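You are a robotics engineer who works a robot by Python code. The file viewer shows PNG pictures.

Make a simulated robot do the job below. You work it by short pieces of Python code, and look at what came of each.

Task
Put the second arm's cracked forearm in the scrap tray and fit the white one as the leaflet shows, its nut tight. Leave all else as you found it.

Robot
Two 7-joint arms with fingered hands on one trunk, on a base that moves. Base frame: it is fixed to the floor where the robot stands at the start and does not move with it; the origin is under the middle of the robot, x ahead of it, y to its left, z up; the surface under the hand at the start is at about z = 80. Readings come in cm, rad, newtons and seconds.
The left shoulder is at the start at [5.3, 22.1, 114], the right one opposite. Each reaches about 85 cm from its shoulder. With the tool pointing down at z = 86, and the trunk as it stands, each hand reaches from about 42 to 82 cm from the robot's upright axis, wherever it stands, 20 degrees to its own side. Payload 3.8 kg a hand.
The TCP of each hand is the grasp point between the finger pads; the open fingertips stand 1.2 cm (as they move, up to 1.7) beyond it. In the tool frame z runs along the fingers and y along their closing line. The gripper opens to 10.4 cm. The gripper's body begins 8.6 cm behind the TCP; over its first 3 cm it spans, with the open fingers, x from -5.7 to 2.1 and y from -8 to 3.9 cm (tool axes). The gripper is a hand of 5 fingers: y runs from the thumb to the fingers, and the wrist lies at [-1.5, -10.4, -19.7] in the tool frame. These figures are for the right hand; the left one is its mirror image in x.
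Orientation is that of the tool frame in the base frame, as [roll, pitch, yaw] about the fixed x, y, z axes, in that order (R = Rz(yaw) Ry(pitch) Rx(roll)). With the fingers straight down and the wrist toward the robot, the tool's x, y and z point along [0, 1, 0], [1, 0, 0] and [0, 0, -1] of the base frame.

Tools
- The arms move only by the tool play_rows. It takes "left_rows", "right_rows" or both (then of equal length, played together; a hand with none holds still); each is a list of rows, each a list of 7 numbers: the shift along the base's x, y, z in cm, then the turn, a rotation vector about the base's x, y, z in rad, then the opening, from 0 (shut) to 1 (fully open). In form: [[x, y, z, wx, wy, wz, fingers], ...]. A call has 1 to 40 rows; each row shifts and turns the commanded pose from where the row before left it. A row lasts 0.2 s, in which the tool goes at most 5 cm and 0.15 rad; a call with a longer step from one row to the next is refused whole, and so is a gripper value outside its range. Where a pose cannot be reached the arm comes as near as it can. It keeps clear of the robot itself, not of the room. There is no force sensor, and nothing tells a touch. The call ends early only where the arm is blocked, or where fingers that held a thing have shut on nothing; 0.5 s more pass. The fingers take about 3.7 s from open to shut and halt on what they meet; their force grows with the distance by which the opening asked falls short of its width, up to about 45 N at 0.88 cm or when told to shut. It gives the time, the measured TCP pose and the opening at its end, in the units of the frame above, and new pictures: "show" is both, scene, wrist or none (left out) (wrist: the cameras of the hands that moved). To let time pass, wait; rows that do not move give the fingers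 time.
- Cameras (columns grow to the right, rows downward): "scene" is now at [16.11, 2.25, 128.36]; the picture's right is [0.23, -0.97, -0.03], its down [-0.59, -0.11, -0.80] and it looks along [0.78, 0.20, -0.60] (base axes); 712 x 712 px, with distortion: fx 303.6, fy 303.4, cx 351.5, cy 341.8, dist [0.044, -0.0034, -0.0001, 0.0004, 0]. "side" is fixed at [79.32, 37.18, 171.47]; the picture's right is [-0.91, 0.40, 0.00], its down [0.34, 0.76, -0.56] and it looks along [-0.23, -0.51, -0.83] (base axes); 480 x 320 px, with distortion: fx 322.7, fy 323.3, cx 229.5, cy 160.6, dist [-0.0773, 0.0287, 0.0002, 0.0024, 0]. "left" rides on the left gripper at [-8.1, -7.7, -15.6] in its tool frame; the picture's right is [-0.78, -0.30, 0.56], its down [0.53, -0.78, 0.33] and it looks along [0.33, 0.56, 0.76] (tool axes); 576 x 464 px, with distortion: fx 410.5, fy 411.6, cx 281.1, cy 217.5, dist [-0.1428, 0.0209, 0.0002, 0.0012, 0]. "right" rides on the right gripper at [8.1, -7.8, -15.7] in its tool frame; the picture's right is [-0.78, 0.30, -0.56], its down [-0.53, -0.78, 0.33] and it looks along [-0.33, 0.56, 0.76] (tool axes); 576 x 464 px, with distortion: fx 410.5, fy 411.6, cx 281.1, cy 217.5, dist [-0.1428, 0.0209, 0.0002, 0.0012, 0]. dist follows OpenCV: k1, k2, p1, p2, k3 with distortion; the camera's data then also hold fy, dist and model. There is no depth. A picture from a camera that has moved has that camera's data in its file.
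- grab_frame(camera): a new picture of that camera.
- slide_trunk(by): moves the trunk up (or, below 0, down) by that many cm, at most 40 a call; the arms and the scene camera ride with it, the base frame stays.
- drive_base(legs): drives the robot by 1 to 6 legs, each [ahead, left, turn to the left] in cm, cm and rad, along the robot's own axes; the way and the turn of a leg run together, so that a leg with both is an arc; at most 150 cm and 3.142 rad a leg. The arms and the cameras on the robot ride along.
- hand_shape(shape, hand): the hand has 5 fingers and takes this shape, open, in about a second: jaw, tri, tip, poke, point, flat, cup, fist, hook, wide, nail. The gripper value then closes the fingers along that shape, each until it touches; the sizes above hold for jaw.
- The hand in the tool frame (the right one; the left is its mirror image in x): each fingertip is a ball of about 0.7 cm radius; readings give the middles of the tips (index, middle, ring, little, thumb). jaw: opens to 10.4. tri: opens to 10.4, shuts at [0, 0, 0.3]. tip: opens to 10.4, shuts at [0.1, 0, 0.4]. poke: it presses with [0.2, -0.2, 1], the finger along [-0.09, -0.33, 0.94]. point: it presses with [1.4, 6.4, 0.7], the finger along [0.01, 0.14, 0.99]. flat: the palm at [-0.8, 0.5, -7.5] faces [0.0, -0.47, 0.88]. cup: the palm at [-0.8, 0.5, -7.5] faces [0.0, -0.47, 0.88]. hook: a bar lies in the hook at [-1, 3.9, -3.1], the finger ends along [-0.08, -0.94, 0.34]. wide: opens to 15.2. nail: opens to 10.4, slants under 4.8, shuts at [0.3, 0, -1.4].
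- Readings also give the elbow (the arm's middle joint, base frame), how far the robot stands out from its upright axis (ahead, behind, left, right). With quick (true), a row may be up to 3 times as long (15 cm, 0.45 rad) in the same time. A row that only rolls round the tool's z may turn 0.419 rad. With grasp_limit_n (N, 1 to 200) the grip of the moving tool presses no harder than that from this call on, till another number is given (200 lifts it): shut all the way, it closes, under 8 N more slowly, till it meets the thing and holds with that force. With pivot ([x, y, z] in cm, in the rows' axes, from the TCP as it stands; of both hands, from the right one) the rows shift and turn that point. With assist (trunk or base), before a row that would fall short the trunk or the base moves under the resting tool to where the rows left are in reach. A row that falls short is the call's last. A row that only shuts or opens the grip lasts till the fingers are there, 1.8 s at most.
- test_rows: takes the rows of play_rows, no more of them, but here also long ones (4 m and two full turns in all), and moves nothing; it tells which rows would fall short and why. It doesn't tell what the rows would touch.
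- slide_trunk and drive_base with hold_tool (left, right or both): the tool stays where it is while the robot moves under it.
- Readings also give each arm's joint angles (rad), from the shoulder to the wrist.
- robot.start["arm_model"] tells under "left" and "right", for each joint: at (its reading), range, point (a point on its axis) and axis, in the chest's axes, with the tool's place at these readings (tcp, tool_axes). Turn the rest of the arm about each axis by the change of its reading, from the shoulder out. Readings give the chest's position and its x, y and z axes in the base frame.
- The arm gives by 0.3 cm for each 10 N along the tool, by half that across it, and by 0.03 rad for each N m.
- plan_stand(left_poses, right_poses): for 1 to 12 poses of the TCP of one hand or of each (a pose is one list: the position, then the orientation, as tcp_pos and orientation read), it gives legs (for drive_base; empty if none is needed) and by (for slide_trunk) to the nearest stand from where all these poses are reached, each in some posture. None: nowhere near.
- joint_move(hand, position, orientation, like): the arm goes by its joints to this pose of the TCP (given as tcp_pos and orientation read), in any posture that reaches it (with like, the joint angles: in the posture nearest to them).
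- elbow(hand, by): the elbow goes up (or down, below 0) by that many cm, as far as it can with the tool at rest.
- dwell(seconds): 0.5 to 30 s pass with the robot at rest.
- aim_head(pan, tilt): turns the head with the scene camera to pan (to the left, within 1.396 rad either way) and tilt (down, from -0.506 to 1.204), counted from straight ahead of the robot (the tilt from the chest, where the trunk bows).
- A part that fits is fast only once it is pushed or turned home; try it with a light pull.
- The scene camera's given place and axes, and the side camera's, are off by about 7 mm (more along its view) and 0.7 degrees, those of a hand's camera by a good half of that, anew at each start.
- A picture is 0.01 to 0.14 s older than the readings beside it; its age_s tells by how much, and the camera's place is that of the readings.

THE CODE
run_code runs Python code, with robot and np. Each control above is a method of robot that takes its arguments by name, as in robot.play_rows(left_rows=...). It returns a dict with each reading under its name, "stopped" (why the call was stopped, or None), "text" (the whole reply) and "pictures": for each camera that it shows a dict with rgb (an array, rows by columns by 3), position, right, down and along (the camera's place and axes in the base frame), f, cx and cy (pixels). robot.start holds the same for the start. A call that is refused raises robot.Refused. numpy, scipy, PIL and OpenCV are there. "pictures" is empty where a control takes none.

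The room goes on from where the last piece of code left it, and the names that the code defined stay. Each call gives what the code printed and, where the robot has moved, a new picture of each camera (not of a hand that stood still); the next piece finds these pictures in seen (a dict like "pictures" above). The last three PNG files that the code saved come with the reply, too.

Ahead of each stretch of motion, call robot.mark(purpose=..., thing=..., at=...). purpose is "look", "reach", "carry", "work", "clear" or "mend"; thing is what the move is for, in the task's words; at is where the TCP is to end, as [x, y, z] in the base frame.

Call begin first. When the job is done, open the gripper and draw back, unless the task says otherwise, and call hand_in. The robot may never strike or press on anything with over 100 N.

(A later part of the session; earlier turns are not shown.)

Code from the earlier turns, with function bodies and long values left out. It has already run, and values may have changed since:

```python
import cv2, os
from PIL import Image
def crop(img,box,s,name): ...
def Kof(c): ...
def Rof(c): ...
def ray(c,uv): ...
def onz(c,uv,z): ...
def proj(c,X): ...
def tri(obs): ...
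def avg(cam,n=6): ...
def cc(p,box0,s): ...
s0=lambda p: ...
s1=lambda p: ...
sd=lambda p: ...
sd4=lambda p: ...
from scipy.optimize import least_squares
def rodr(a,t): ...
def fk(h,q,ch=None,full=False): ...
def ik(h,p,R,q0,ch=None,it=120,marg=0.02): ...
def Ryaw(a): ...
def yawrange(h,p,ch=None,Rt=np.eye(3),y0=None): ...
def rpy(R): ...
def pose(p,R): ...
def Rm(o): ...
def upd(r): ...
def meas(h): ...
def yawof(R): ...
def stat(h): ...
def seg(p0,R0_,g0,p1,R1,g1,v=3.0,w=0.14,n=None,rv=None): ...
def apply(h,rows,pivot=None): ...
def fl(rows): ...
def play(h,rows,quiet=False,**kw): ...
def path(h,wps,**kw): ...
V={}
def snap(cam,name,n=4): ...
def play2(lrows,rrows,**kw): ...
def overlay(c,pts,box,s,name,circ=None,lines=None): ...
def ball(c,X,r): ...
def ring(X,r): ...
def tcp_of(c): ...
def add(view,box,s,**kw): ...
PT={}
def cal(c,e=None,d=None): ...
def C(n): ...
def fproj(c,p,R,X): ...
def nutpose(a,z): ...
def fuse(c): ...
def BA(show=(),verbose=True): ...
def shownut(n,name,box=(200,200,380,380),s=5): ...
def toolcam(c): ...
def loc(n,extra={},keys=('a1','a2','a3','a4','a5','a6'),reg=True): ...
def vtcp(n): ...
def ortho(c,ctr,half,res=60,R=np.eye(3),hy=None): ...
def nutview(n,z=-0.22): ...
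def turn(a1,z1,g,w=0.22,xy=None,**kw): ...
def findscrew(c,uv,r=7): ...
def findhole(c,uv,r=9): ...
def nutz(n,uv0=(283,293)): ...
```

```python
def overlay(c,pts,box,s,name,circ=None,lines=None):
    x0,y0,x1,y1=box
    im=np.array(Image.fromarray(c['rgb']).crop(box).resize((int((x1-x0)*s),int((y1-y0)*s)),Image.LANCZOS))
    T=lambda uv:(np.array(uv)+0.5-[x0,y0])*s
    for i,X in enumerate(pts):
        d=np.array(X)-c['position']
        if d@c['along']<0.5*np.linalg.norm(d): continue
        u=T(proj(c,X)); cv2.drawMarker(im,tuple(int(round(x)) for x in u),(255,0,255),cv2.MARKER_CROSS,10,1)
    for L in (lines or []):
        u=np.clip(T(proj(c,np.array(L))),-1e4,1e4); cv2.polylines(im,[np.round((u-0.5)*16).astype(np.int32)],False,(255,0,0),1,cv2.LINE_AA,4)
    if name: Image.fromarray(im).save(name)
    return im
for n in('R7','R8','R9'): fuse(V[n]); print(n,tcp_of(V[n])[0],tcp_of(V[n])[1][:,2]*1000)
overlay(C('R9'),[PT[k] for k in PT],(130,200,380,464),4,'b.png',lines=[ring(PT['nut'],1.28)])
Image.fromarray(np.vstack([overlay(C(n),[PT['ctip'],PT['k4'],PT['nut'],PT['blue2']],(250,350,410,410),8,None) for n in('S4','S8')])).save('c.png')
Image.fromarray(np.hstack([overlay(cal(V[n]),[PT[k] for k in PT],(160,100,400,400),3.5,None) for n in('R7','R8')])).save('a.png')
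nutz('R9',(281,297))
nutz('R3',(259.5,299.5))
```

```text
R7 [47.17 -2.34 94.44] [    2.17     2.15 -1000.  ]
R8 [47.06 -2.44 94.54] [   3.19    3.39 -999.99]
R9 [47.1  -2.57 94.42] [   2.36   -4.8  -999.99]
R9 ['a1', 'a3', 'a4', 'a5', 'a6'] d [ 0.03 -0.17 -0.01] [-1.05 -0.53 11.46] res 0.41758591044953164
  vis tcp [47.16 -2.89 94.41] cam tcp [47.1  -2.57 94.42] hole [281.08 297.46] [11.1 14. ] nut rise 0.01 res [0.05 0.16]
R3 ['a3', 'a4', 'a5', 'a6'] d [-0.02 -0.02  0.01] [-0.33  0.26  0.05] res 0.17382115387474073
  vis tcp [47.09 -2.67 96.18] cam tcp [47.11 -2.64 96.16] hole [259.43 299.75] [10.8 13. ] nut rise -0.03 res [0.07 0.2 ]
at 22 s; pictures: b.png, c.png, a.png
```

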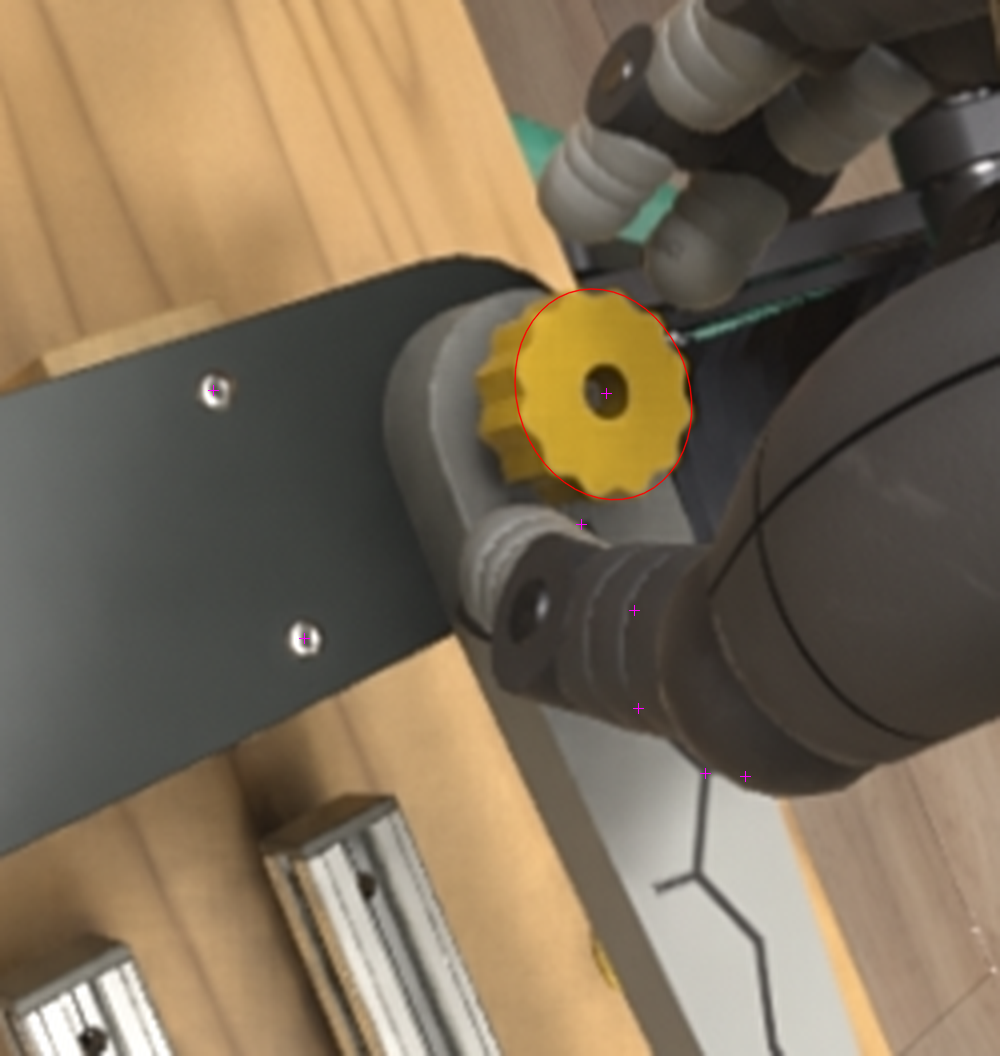

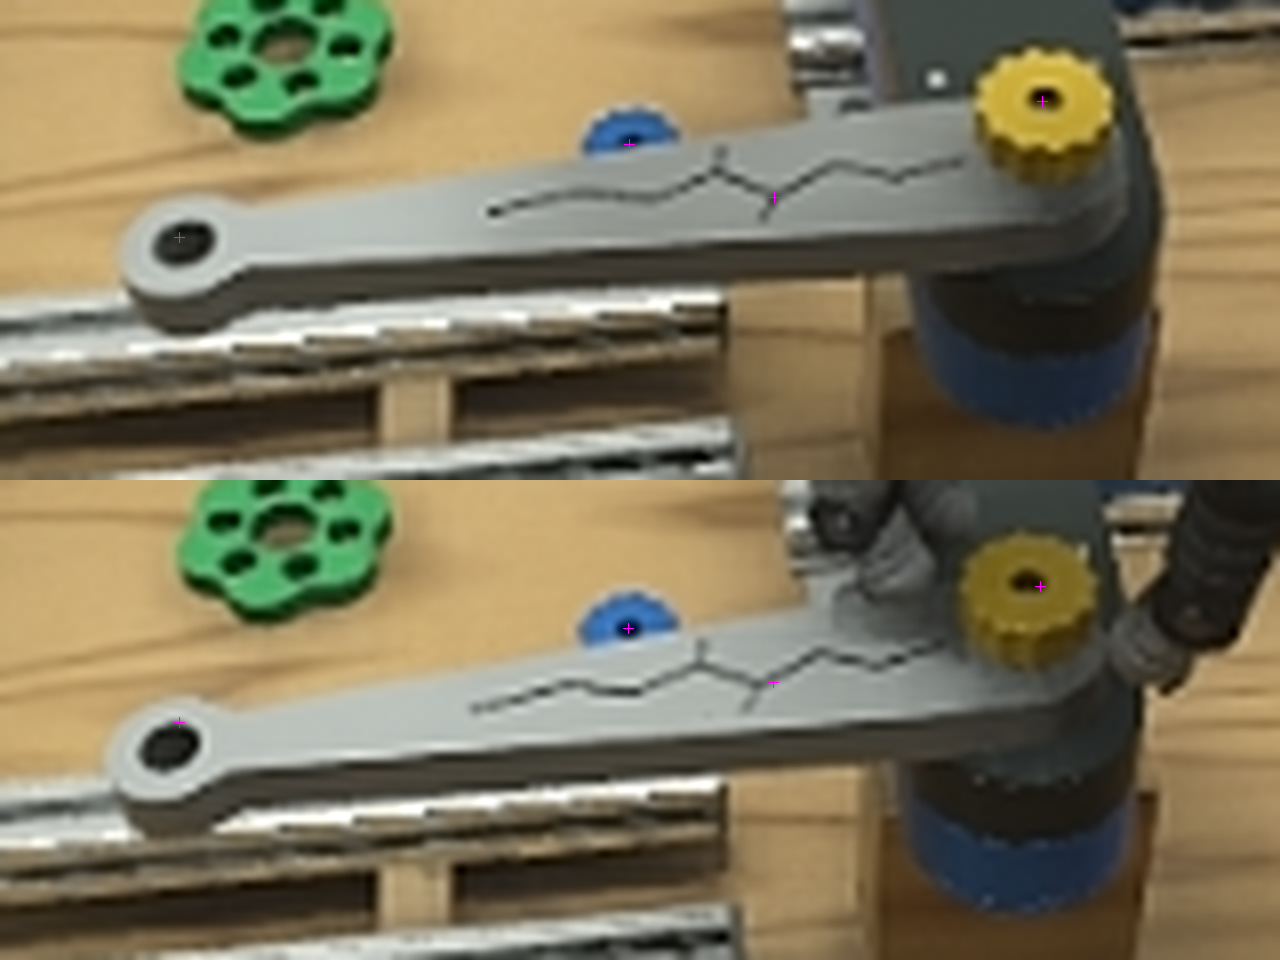

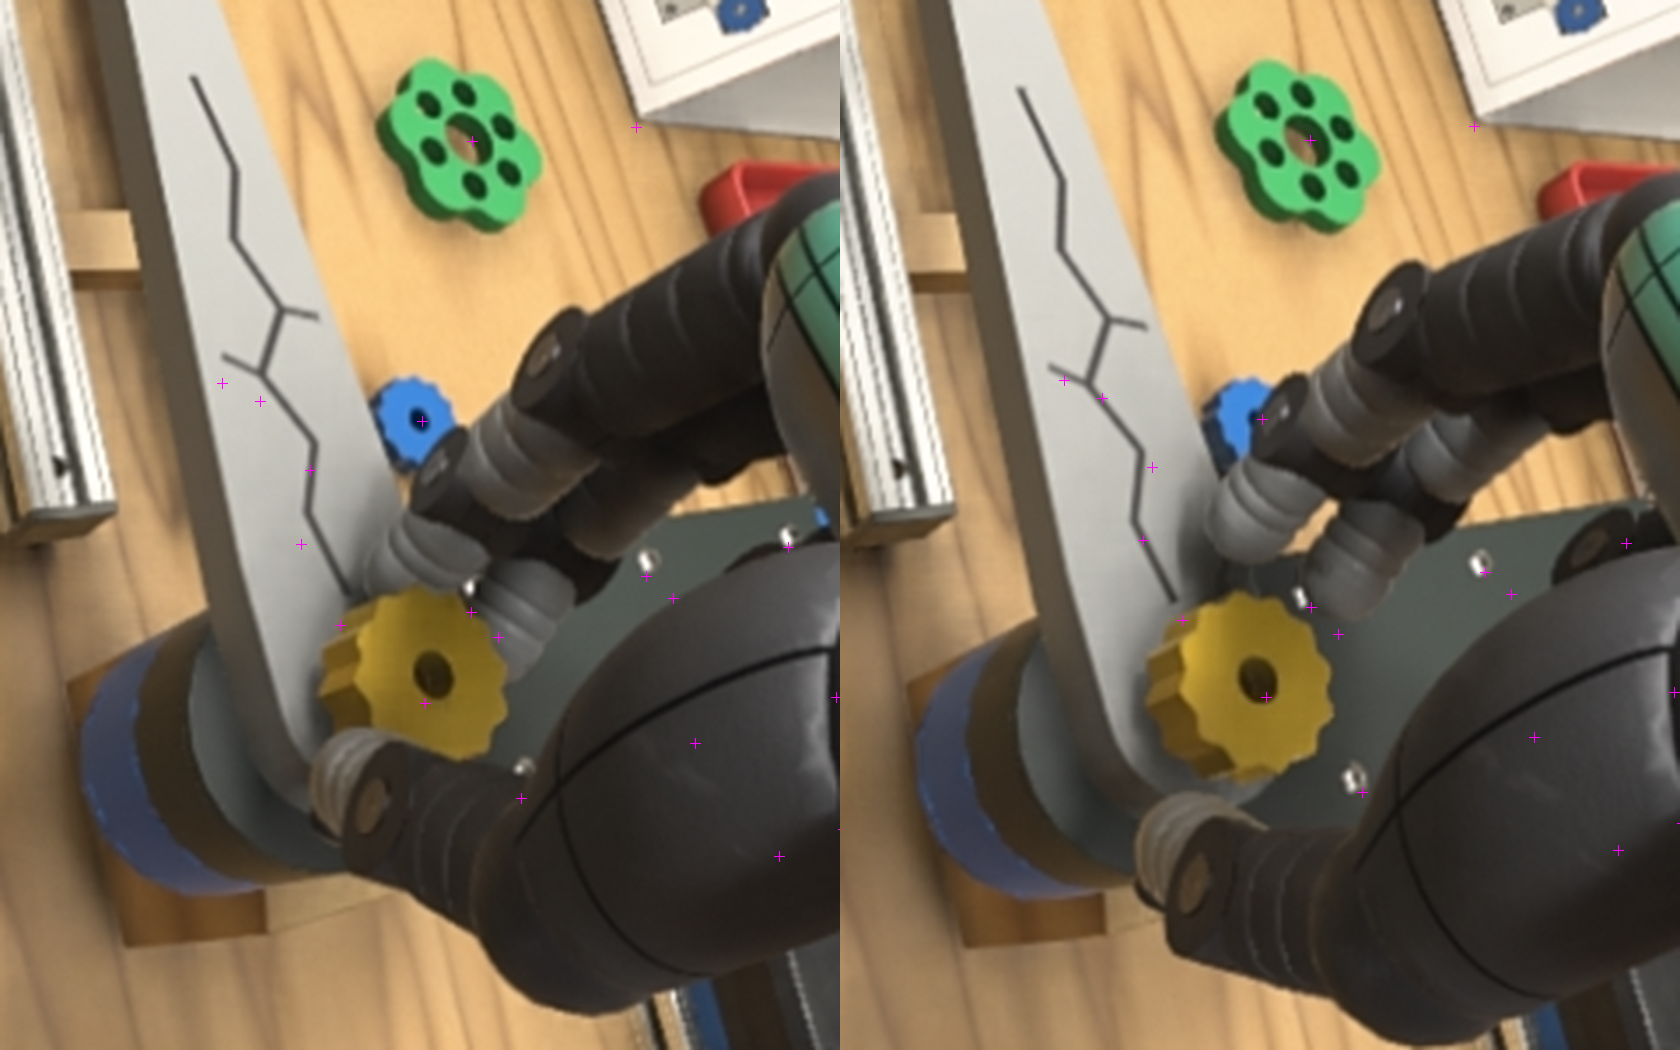

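```python
print(robot.test_rows(right_rows=fl([[0,0,0,0,0,-0.2625,0.33]]*4+[[0,0,0,0,0,0.21,0.33]]*20))['text'])
turn(-3.3,94.25,0.33,w=0.3,xy=[0,0.15])
R10=snap('right','R10'); fuse(R10)
print(tcp_of(R10)[0])
h0=proj(toolcam(R10),tcp_of(R10)[1].T@(np.array([47.12,-2.42,94.4])-tcp_of(R10)[0]))
nutz('R10',h0)
Image.fromarray(np.hstack([nutview('R9'),nutview('R10')])).save('a.png')
```

```text
every row is in reach
right fingertips at the last pose, as now bent (base frame): [[47.9, -0.1, 94.0], [49.4, -1.1, 94.0], [48.6, -4.6, 99.9], [49.4, -5.4, 100.6], [45.5, -4.5, 94.1]]
right t 22.8 stop None pos [47.07 -2.22 94.32] err [-0.07  0.32  0.07] rerr(mrad) [-5. -4. -4.] yaw 2.979 open 3.37
   q [1.97, 0.176, -1.995, 1.107, -0.642, 1.723, 0.981] elbow [33.81, -24.41, 119.73] chest [1.49, -0.08, 114.27] 
   tips [[0.94, 2.43, 0.4], [-0.86, 2.51, 0.43], [-2.54, -0.72, -5.54], [-3.59, -0.74, -6.16], [-0.01, -2.55, 0.32]]
[47.13 -2.28 94.33]
R10 ['a6'] d [-0.01 -0.31 -0.05] [-1.86  0.06  0.27] res 0.19857791816741613
  vis tcp [47.12 -2.63 94.26] cam tcp [47.13 -2.28 94.33] hole [280.66 293.87] [11.1 13.9] nut rise -0.02 res [-0.11 -0.32]
at 23 s; pictures: scene, right, side, a.png
```

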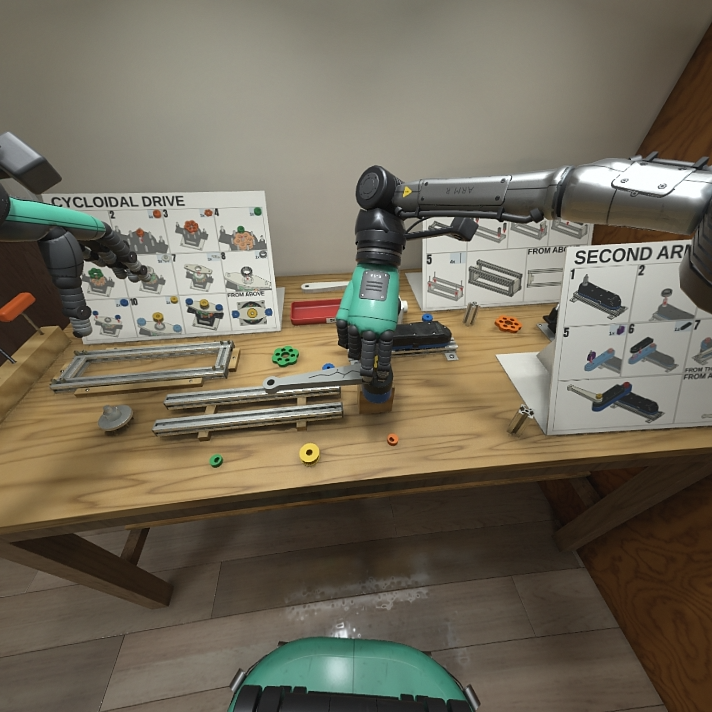

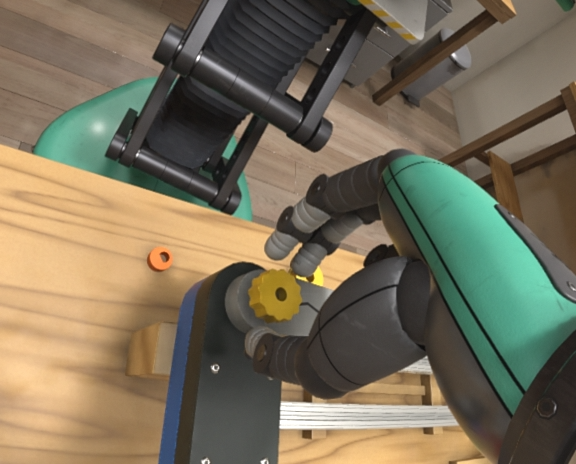

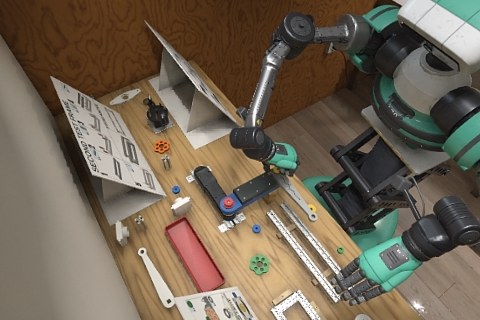

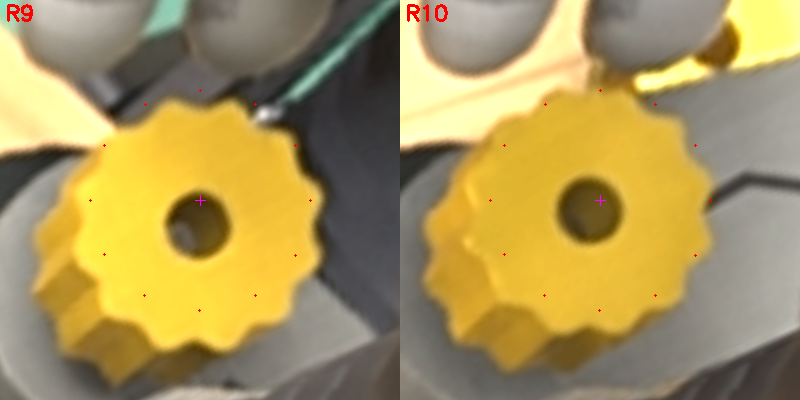

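```python
play('right',[[0]*6+[0.0]],quiet=True,grasp_limit_n=20)
R11=snap('right','R11'); fuse(R11)
turn(0.8,94.17,0,w=0.2,xy=[0,-0.08])
R12=snap('right','R12'); S9=snap('scene','S9'); nutz('R12')
Image.fromarray(np.hstack([nutview('R11'),nutview('R12')])).resize((1200,600)).save('a.png')
overlay(cal(V['R12']),[PT[k] for k in PT],(160,100,400,400),3.5,'b.png')
TOT=180+235
```

```text
right t 29.0 stop None pos [47.19 -2.57 94.39] err [-0.    0.18  0.22] rerr(mrad) [ 1.  2. -2.] yaw 0.798 open 1.37
   q [2.238, 0.702, -2.126, 2.051, -1.689, 0.651, -2.508] elbow [26.77, -39.05, 124.3] chest [1.29, -0.18, 114.71] 
   tips [[0.98, 1.42, 0.5], [-1.04, 1.4, 0.46], [-2.49, -0.49, -6.45], [-3.7, -0.43, -7.01], [-0.03, -1.78, 0.34]]
R12 ['a2', 'a6'] d [-0.   -0.1   0.04] [-0.91 -0.87 -1.16] res 0.36496753348427546
  vis tcp [47.21 -2.72 94.47] cam tcp [47.19 -2.59 94.43] hole [280.98 294.51] [11.  14.2] nut rise 0.14 res [-0.69 -1.98]
at 29 s; pictures: scene, right, side, a.png, b.png
```

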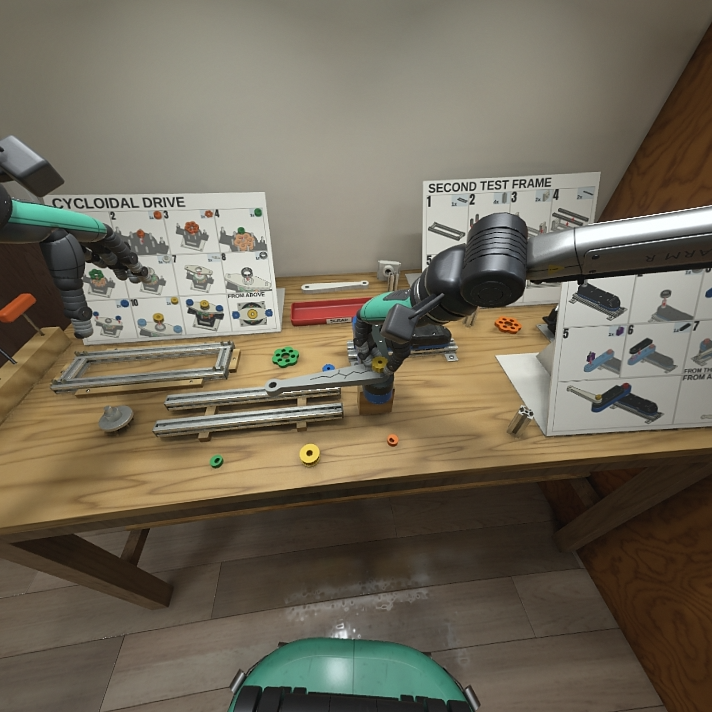

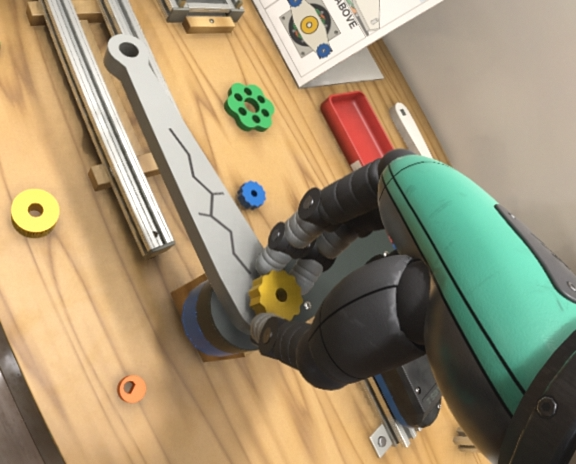

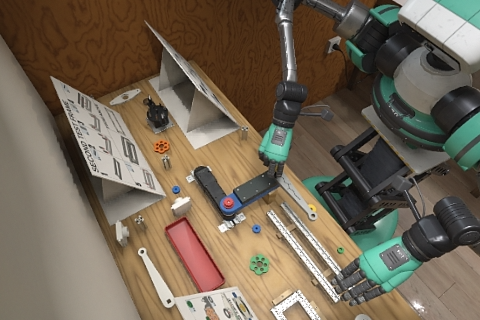

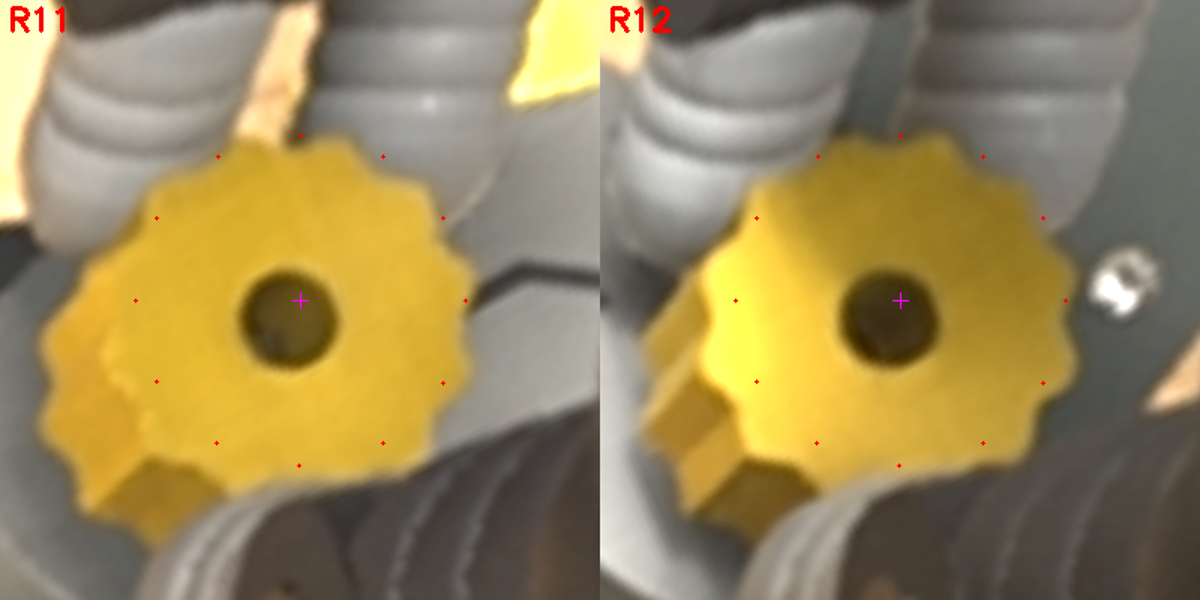

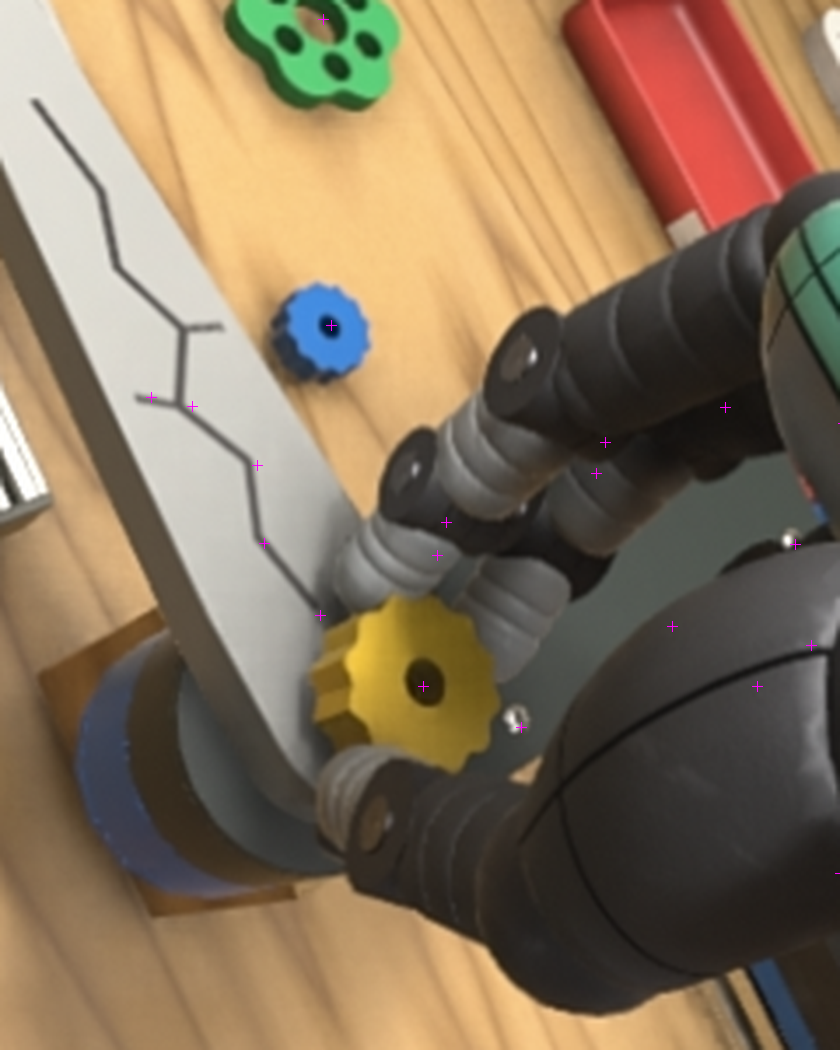

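```python
def shift(c1,c2,uv,r=12,s=10):
    a=c1['rgb'].astype(np.float32).mean(2); b=c2['rgb'].astype(np.float32).mean(2); u,v=int(uv[0]),int(uv[1])
    k=5; T=cv2.resize(a[v-r:v+r+1,u-r:u+r+1],None,fx=k,fy=k,interpolation=cv2.INTER_CUBIC); W=cv2.resize(b[v-r-s:v+r+s+1,u-r-s:u+r+s+1],None,fx=k,fy=k,interpolation=cv2.INTER_CUBIC)
    m=cv2.matchTemplate(W,T,cv2.TM_CCOEFF_NORMED); _,mx,_,l=cv2.minMaxLoc(m); return np.array(l)/k-s,round(mx,2)
def cmp(c1,c2):
    for nm,uv,r in(('nut',(281,294),9),('crack',(230,245),10),('crack2',(211,205),14),('screw',(307,305),4),('blue2',(253,194),12),('orange',(132,389),14),('blueend',(192,335),10)):
        print('  ',nm,shift(c1,c2,uv,r))
play('right',[[0,0,0.125,0,0,0,0]]*2)
R13=snap('right','R13'); cmp(R12,R13)
Image.fromarray(np.hstack([overlay(cal(V[n]),[],(160,180,360,380),4,None) for n in('R12','R13')])).save('a.png')
```

```text
right t 29.5 stop None pos [47.13 -2.8  94.4 ] err [-0.06 -0.05 -0.02] rerr(mrad) [ 0.  4. -3.] yaw 0.797 open 1.45
   q [2.239, 0.703, -2.126, 2.053, -1.689, 0.654, -2.505] elbow [26.77, -39.05, 124.3] chest [1.29, -0.17, 114.71] 
   tips [[0.89, 1.41, 0.46], [-0.87, 1.37, 0.39], [-2.49, -0.49, -6.45], [-3.7, -0.43, -7.01], [-0.03, -1.78, 0.34]]
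   nut (array([-0.4,  0.6]), 0.99)
   crack (array([0., 0.]), 1.0)
   crack2 (array([0.2, 0.6]), 1.0)
   screw (array([0.2, 0. ]), 0.98)
   blue2 (array([0.2, 0. ]), 1.0)
   orange (array([ 0.8, -0.2]), 1.0)
   blueend (array([ 0.2, -0.8]), 0.97)
at 30 s; pictures: scene, side, a.png
```

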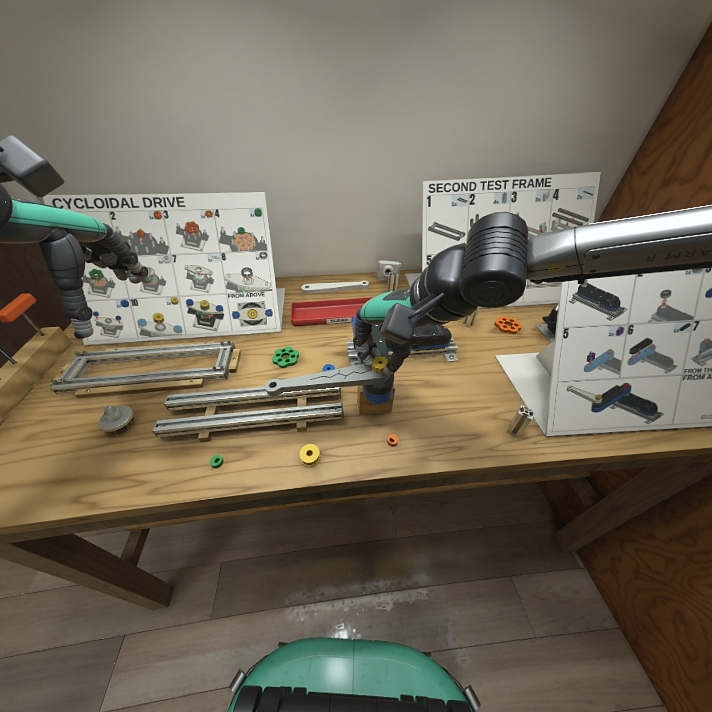

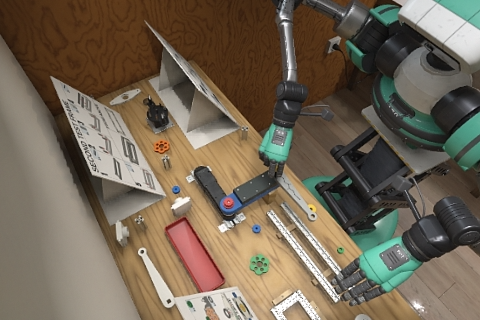

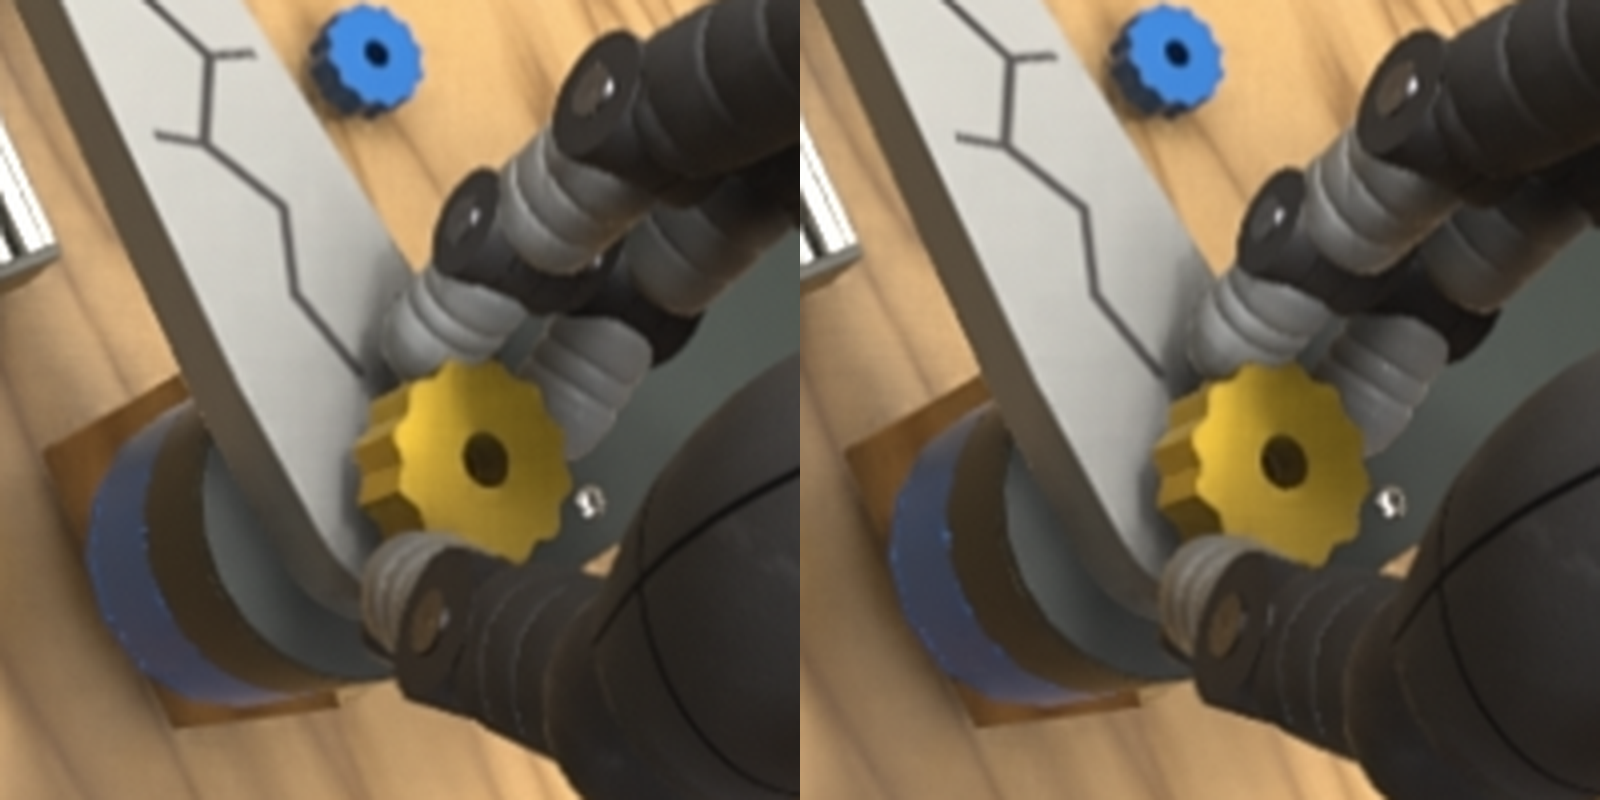

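```python
play('right',[[0]*6+[0.33]],quiet=True)
turn(-3.3,94.3,0.33,w=0.35,xy=[0.05,-0.15])
R14=snap('right','R14'); fuse(R14)
p,R=tcp_of(R14); h0=proj(toolcam(R14),R.T@(np.array([47.15,-2.6,94.5])-p)); print(p,h0)
Image.fromarray(np.hstack([nutview('R10'),nutview('R14')])).save('a.png')
Image.fromarray(np.hstack([overlay(cal(V[n]),[PT[k] for k in PT],(170,230,350,464),4,None) for n in('R10','R14')])).save('b.png')
for nm,uv,r in(('nut',(281,294),9),('screw',(215,368),8),('end',(238,285),14)): print(nm,shift(R10,R14,uv,r))
```

```text
right t 34.5 stop None pos [47.08 -2.68 94.45] err [-0.11  0.16  0.15] rerr(mrad) [ 2. -3.  1.] yaw 2.984 open 3.35
   q [1.957, 0.199, -1.96, 1.119, -0.672, 1.735, 0.988] elbow [33.75, -25.17, 119.48] chest [1.3, 0.03, 114.38] 
   tips [[0.89, 2.36, 0.41], [-0.9, 2.47, 0.42], [-2.54, -0.68, -5.45], [-3.76, -0.99, -6.07], [-0.05, -2.56, 0.35]]
[47.12 -2.72 94.44] [283.13 294.33]
nut (array([3.6, 0.8]), 0.99)
screw (array([4.2, 0.8]), 0.97)
end (array([3.8, 0.6]), 0.97)
at 35 s; pictures: scene, right, side, a.png, b.png
```

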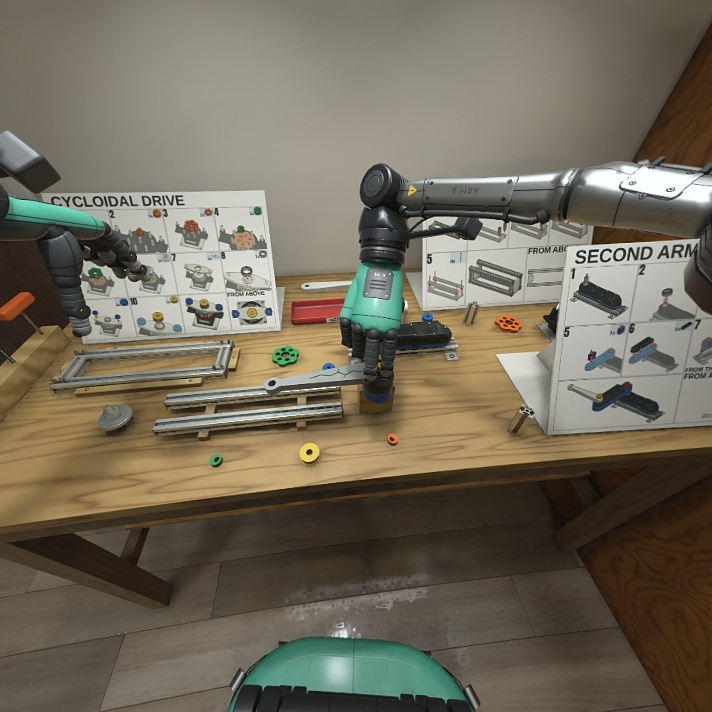

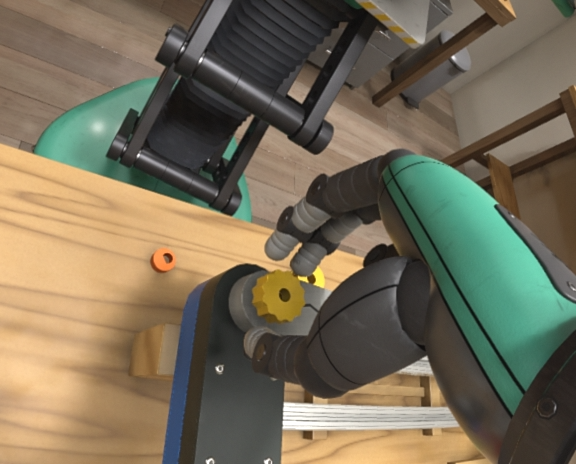

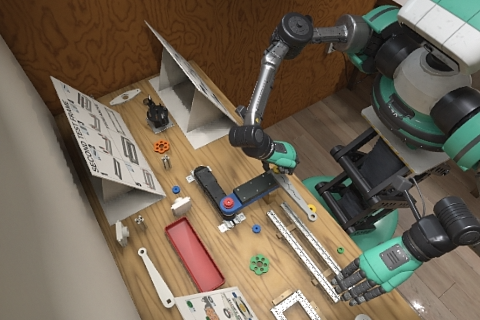

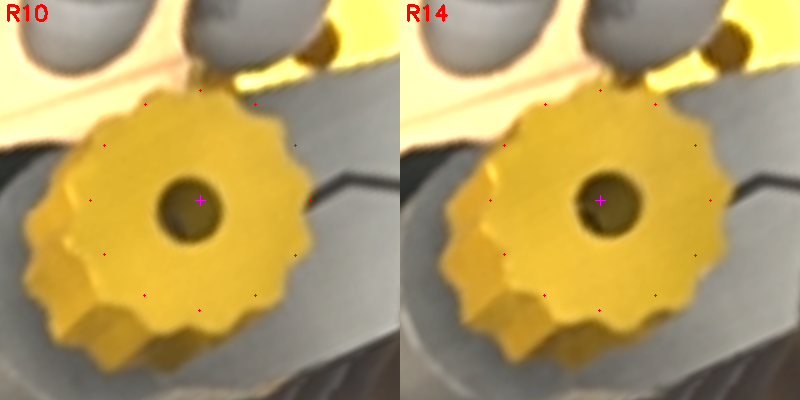

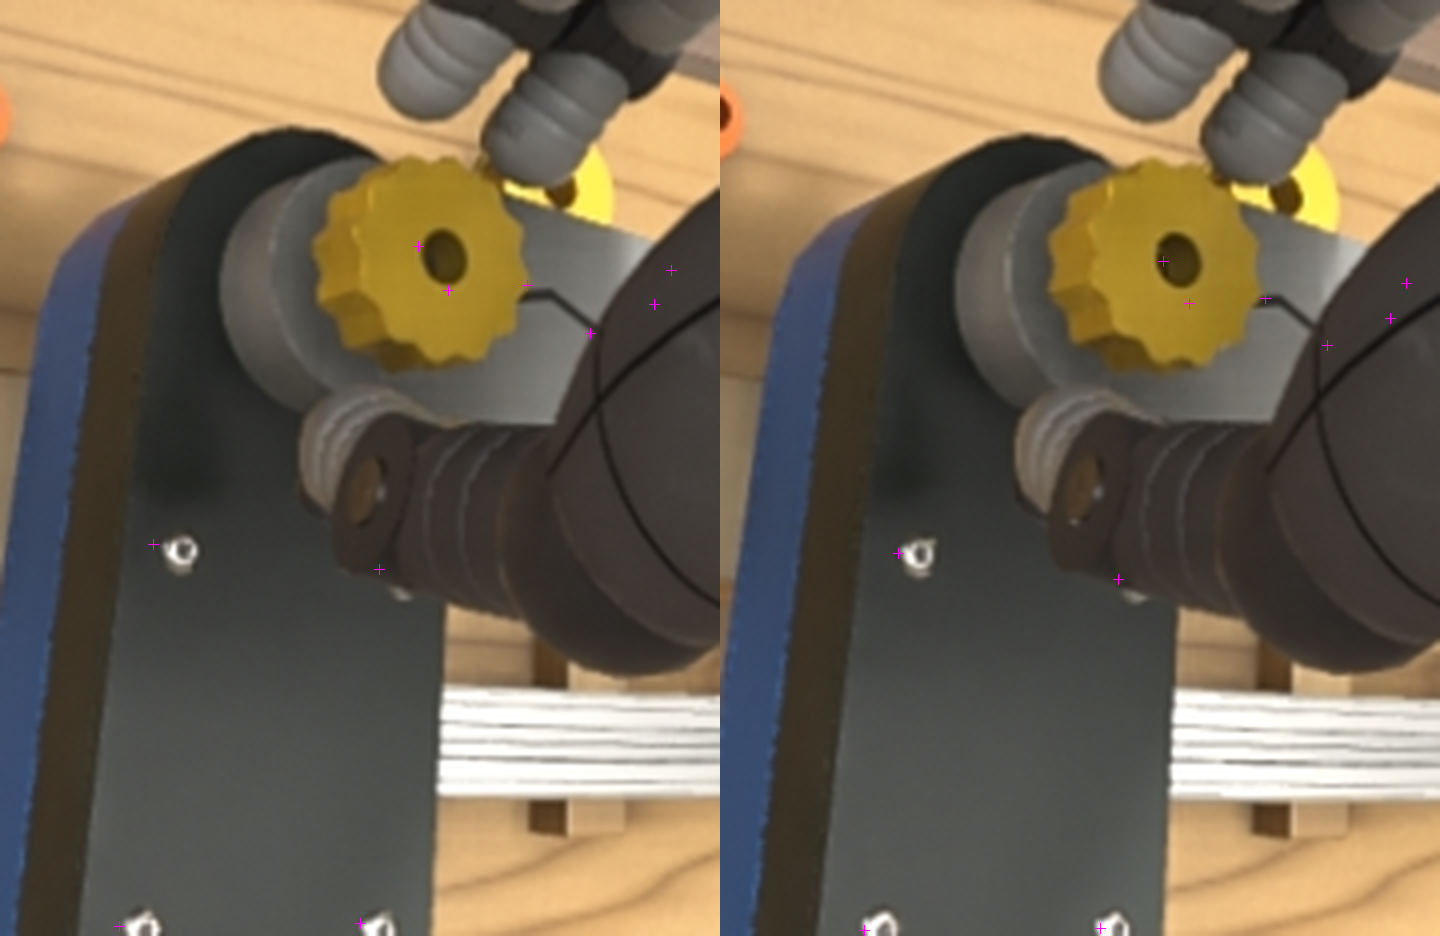

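```python
play('right',[[0,0.1,-0.12,0,0,0,0.33],[0]*6+[0.0]],quiet=True,grasp_limit_n=15)
R15=snap('right','R15'); fuse(R15)
turn(-0.27,94.2,0,w=0.2,xy=[0,0.1])
R16=snap('right','R16'); nutz('R16')
play('right',[[0,0,0.15,0,0,0,0]]*3)
R17=snap('right','R17'); nutz('R17')
for nm,uv,r in(('nut',(282,294),9),('crack',(220,300),14),('screw',(228,239),6),('blue2',(94,165),12)): print(nm,shift(R16,R17,uv,r))
Image.fromarray(np.hstack([nutview('R15'),nutview('R16'),nutview('R17')])).save('a.png')
Image.fromarray(np.hstack([overlay(cal(V[n]),[PT[k] for k in PT],(150,200,350,400),4,None) for n in('R16','R17')])).save('b.png')
```

```text
right t 40.4 stop None pos [47.12 -2.53 94.13] err [-0.08  0.07 -0.07] rerr(mrad) [-1.  1.  1.] yaw -0.269 open 1.81
   q [2.222, 0.401, -2.035, 2.035, -1.901, 1.335, -1.199] elbow [30.39, -31.08, 126.1] chest [1.33, 0.0, 114.58] 
   tips [[0.86, 1.51, 0.43], [-0.85, 1.45, 0.33], [-2.46, -0.44, -6.57], [-3.66, -0.6, -7.12], [0.14, -1.69, 0.32]]
R16 ['a1', 'a2', 'a3', 'a5'] d [ 0.01 -0.12  0.17] [-1.91 -0.69  1.5 ] res 0.9464882101555645
  vis tcp [47.17 -2.63 94.41] cam tcp [47.13 -2.49 94.22] hole [282.72 292.68] [11.3 14. ] nut rise 0.16 res [0.08 0.24]
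right t 41.3 stop None pos [47.14 -2.46 94.55] err [-0.06  0.14 -0.1 ] rerr(mrad) [-1.  1. -2.] yaw -0.272 open 1.81
   q [2.227, 0.403, -2.03, 2.035, -1.894, 1.34, -1.201] elbow [30.27, -31.13, 126.4] chest [1.35, 0.02, 114.58] 
   tips [[0.86, 1.51, 0.43], [-0.85, 1.45, 0.33], [-2.46, -0.44, -6.57], [-3.66, -0.6, -7.12], [0.14, -1.69, 0.32]]
R17 ['a1', 'a2', 'a3', 'a4', 'a5'] d [-0.07 -0.06  0.04] [-0.83  0.09  0.66] res 1.4280969563920822
  vis tcp [47.1  -2.6  94.65] cam tcp [47.17 -2.53 94.6 ] hole [282.27 292.55] [11.1 14. ] nut rise 0.28 res [-0.12 -0.35]
nut (array([-0.4,  0. ]), 1.0)
crack (array([-0.4,  0.2]), 1.0)
screw (array([-0.8,  0.2]), 0.98)
blue2 (array([-1. ,  2.2]), 1.0)
at 41 s; pictures: scene, right, side, a.png, b.png
```

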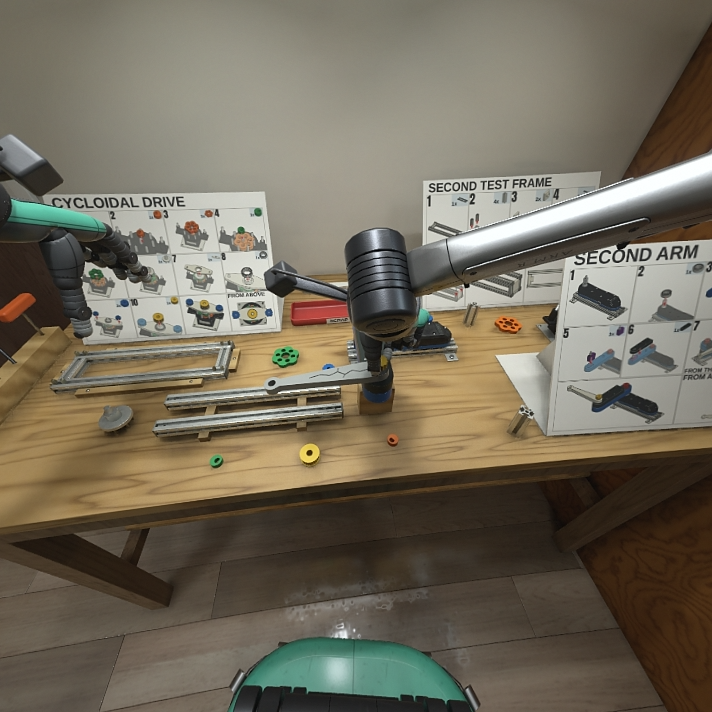

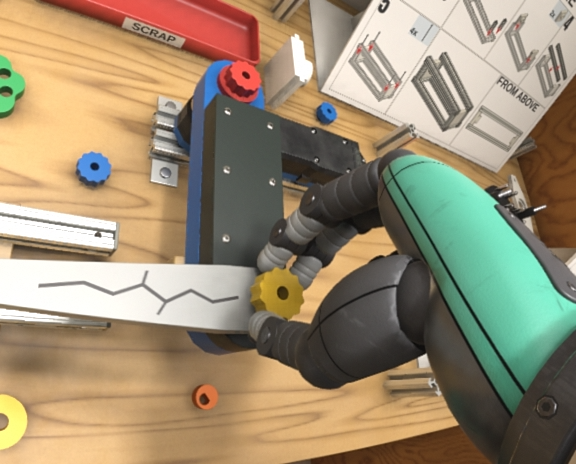

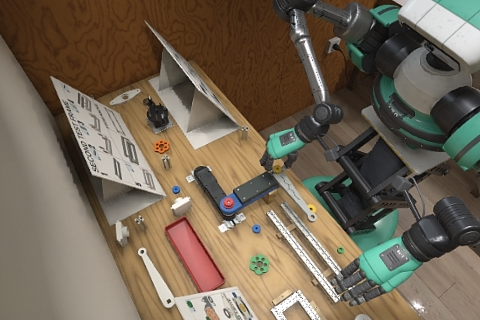

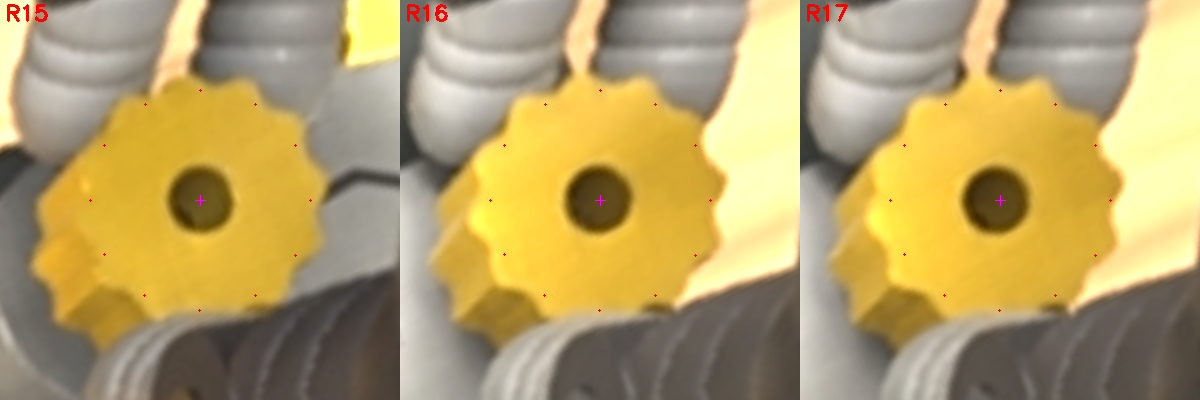

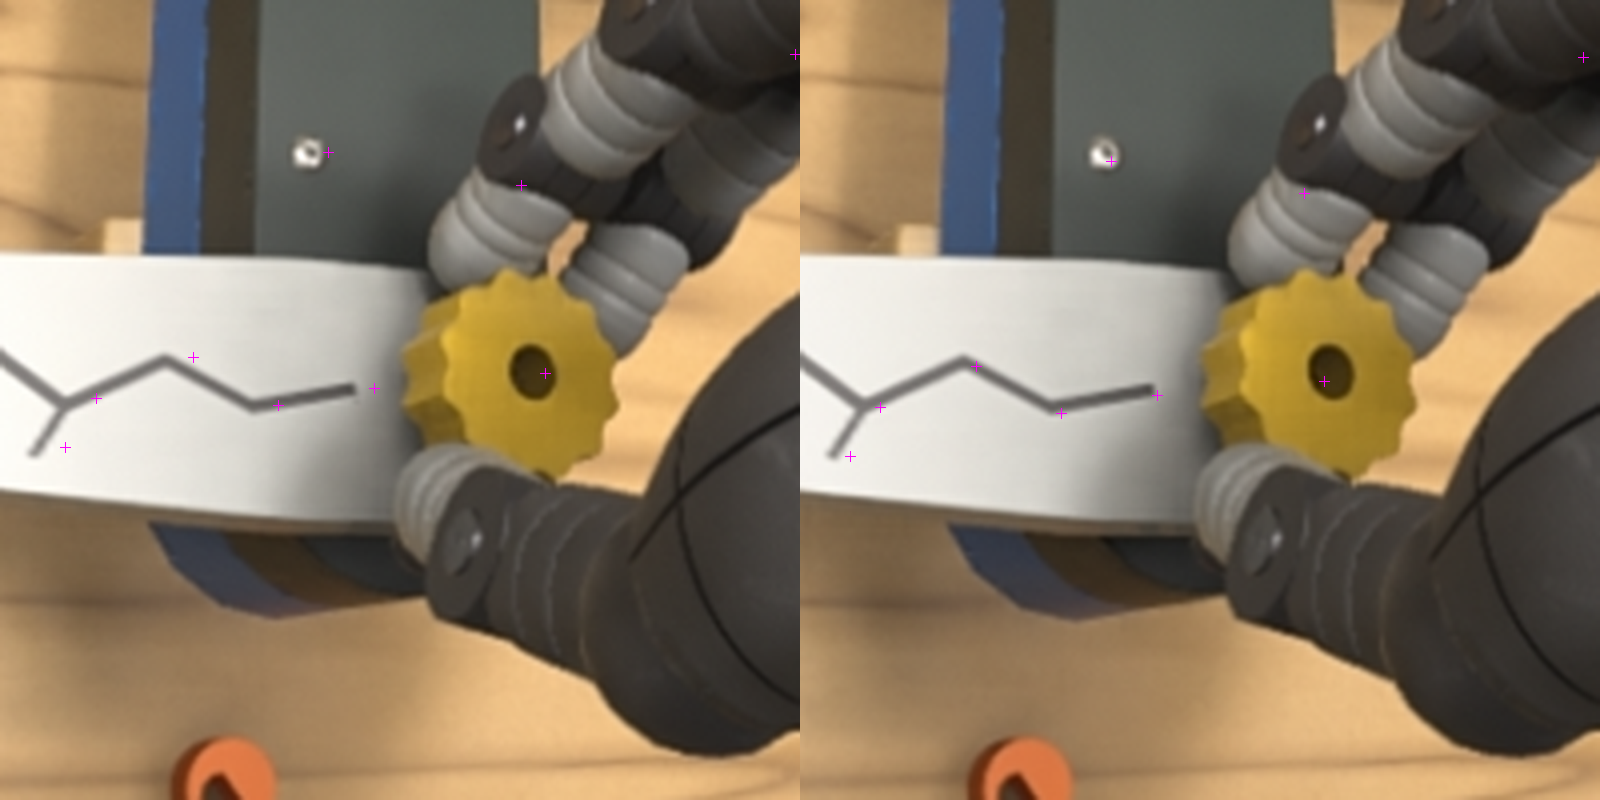

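```python
turn(0.8,94.6,0,w=0.18,xy=[0,-0.08])
R18=snap('right','R18'); nutz('R18'); S10=snap('scene','S10')
cmp(R12,R18)
Image.fromarray(np.hstack([overlay(cal(V[n]),[PT[k] for k in PT],(160,180,360,380),4,None) for n in('R12','R18')])).save('a.png')
Image.fromarray(np.vstack([overlay(C(n),[PT['ctip'],PT['k4'],PT['nut'],PT['blue2']],(250,350,410,410),8,None) for n in('S9','S10')])).save('c.png')
TOT+=235
```

```text
right t 43.0 stop None pos [47.13 -2.69 94.54] err [-0.06  0.06 -0.06] rerr(mrad) [3. 2. 3.] yaw 0.803 open 1.78
   q [2.194, 0.726, -2.072, 2.051, -1.698, 0.693, -2.527] elbow [27.11, -39.33, 123.3] chest [1.38, 0.03, 114.64] 
   tips [[0.81, 1.6, 0.45], [-0.8, 1.55, 0.44], [-2.46, -0.44, -6.57], [-3.66, -0.6, -7.12], [0.14, -1.69, 0.32]]
R18 ['a2', 'a6'] d [-0.04 -0.06  0.03] [-0.53 -0.78 -1.1 ] res 0.9363206552200722
  vis tcp [47.16 -2.74 94.59] cam tcp [47.18 -2.66 94.55] hole [282.73 293.1 ] [11.  13.9] nut rise 0.36 res [-0.6 -1.7]
   nut (array([ 1.8, -1.4]), 0.99)
   crack (array([ 1.2, -1.4]), 1.0)
   crack2 (array([ 1.4, -1. ]), 0.99)
   screw (array([ 0. , -0.4]), 0.97)
   blue2 (array([-0.8,  1.2]), 0.99)
   orange (array([-0.8, -0.8]), 0.99)
   blueend (array([3.2, 4.6]), 0.82)
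at 43 s; pictures: scene, right, side, a.png, c.png
```

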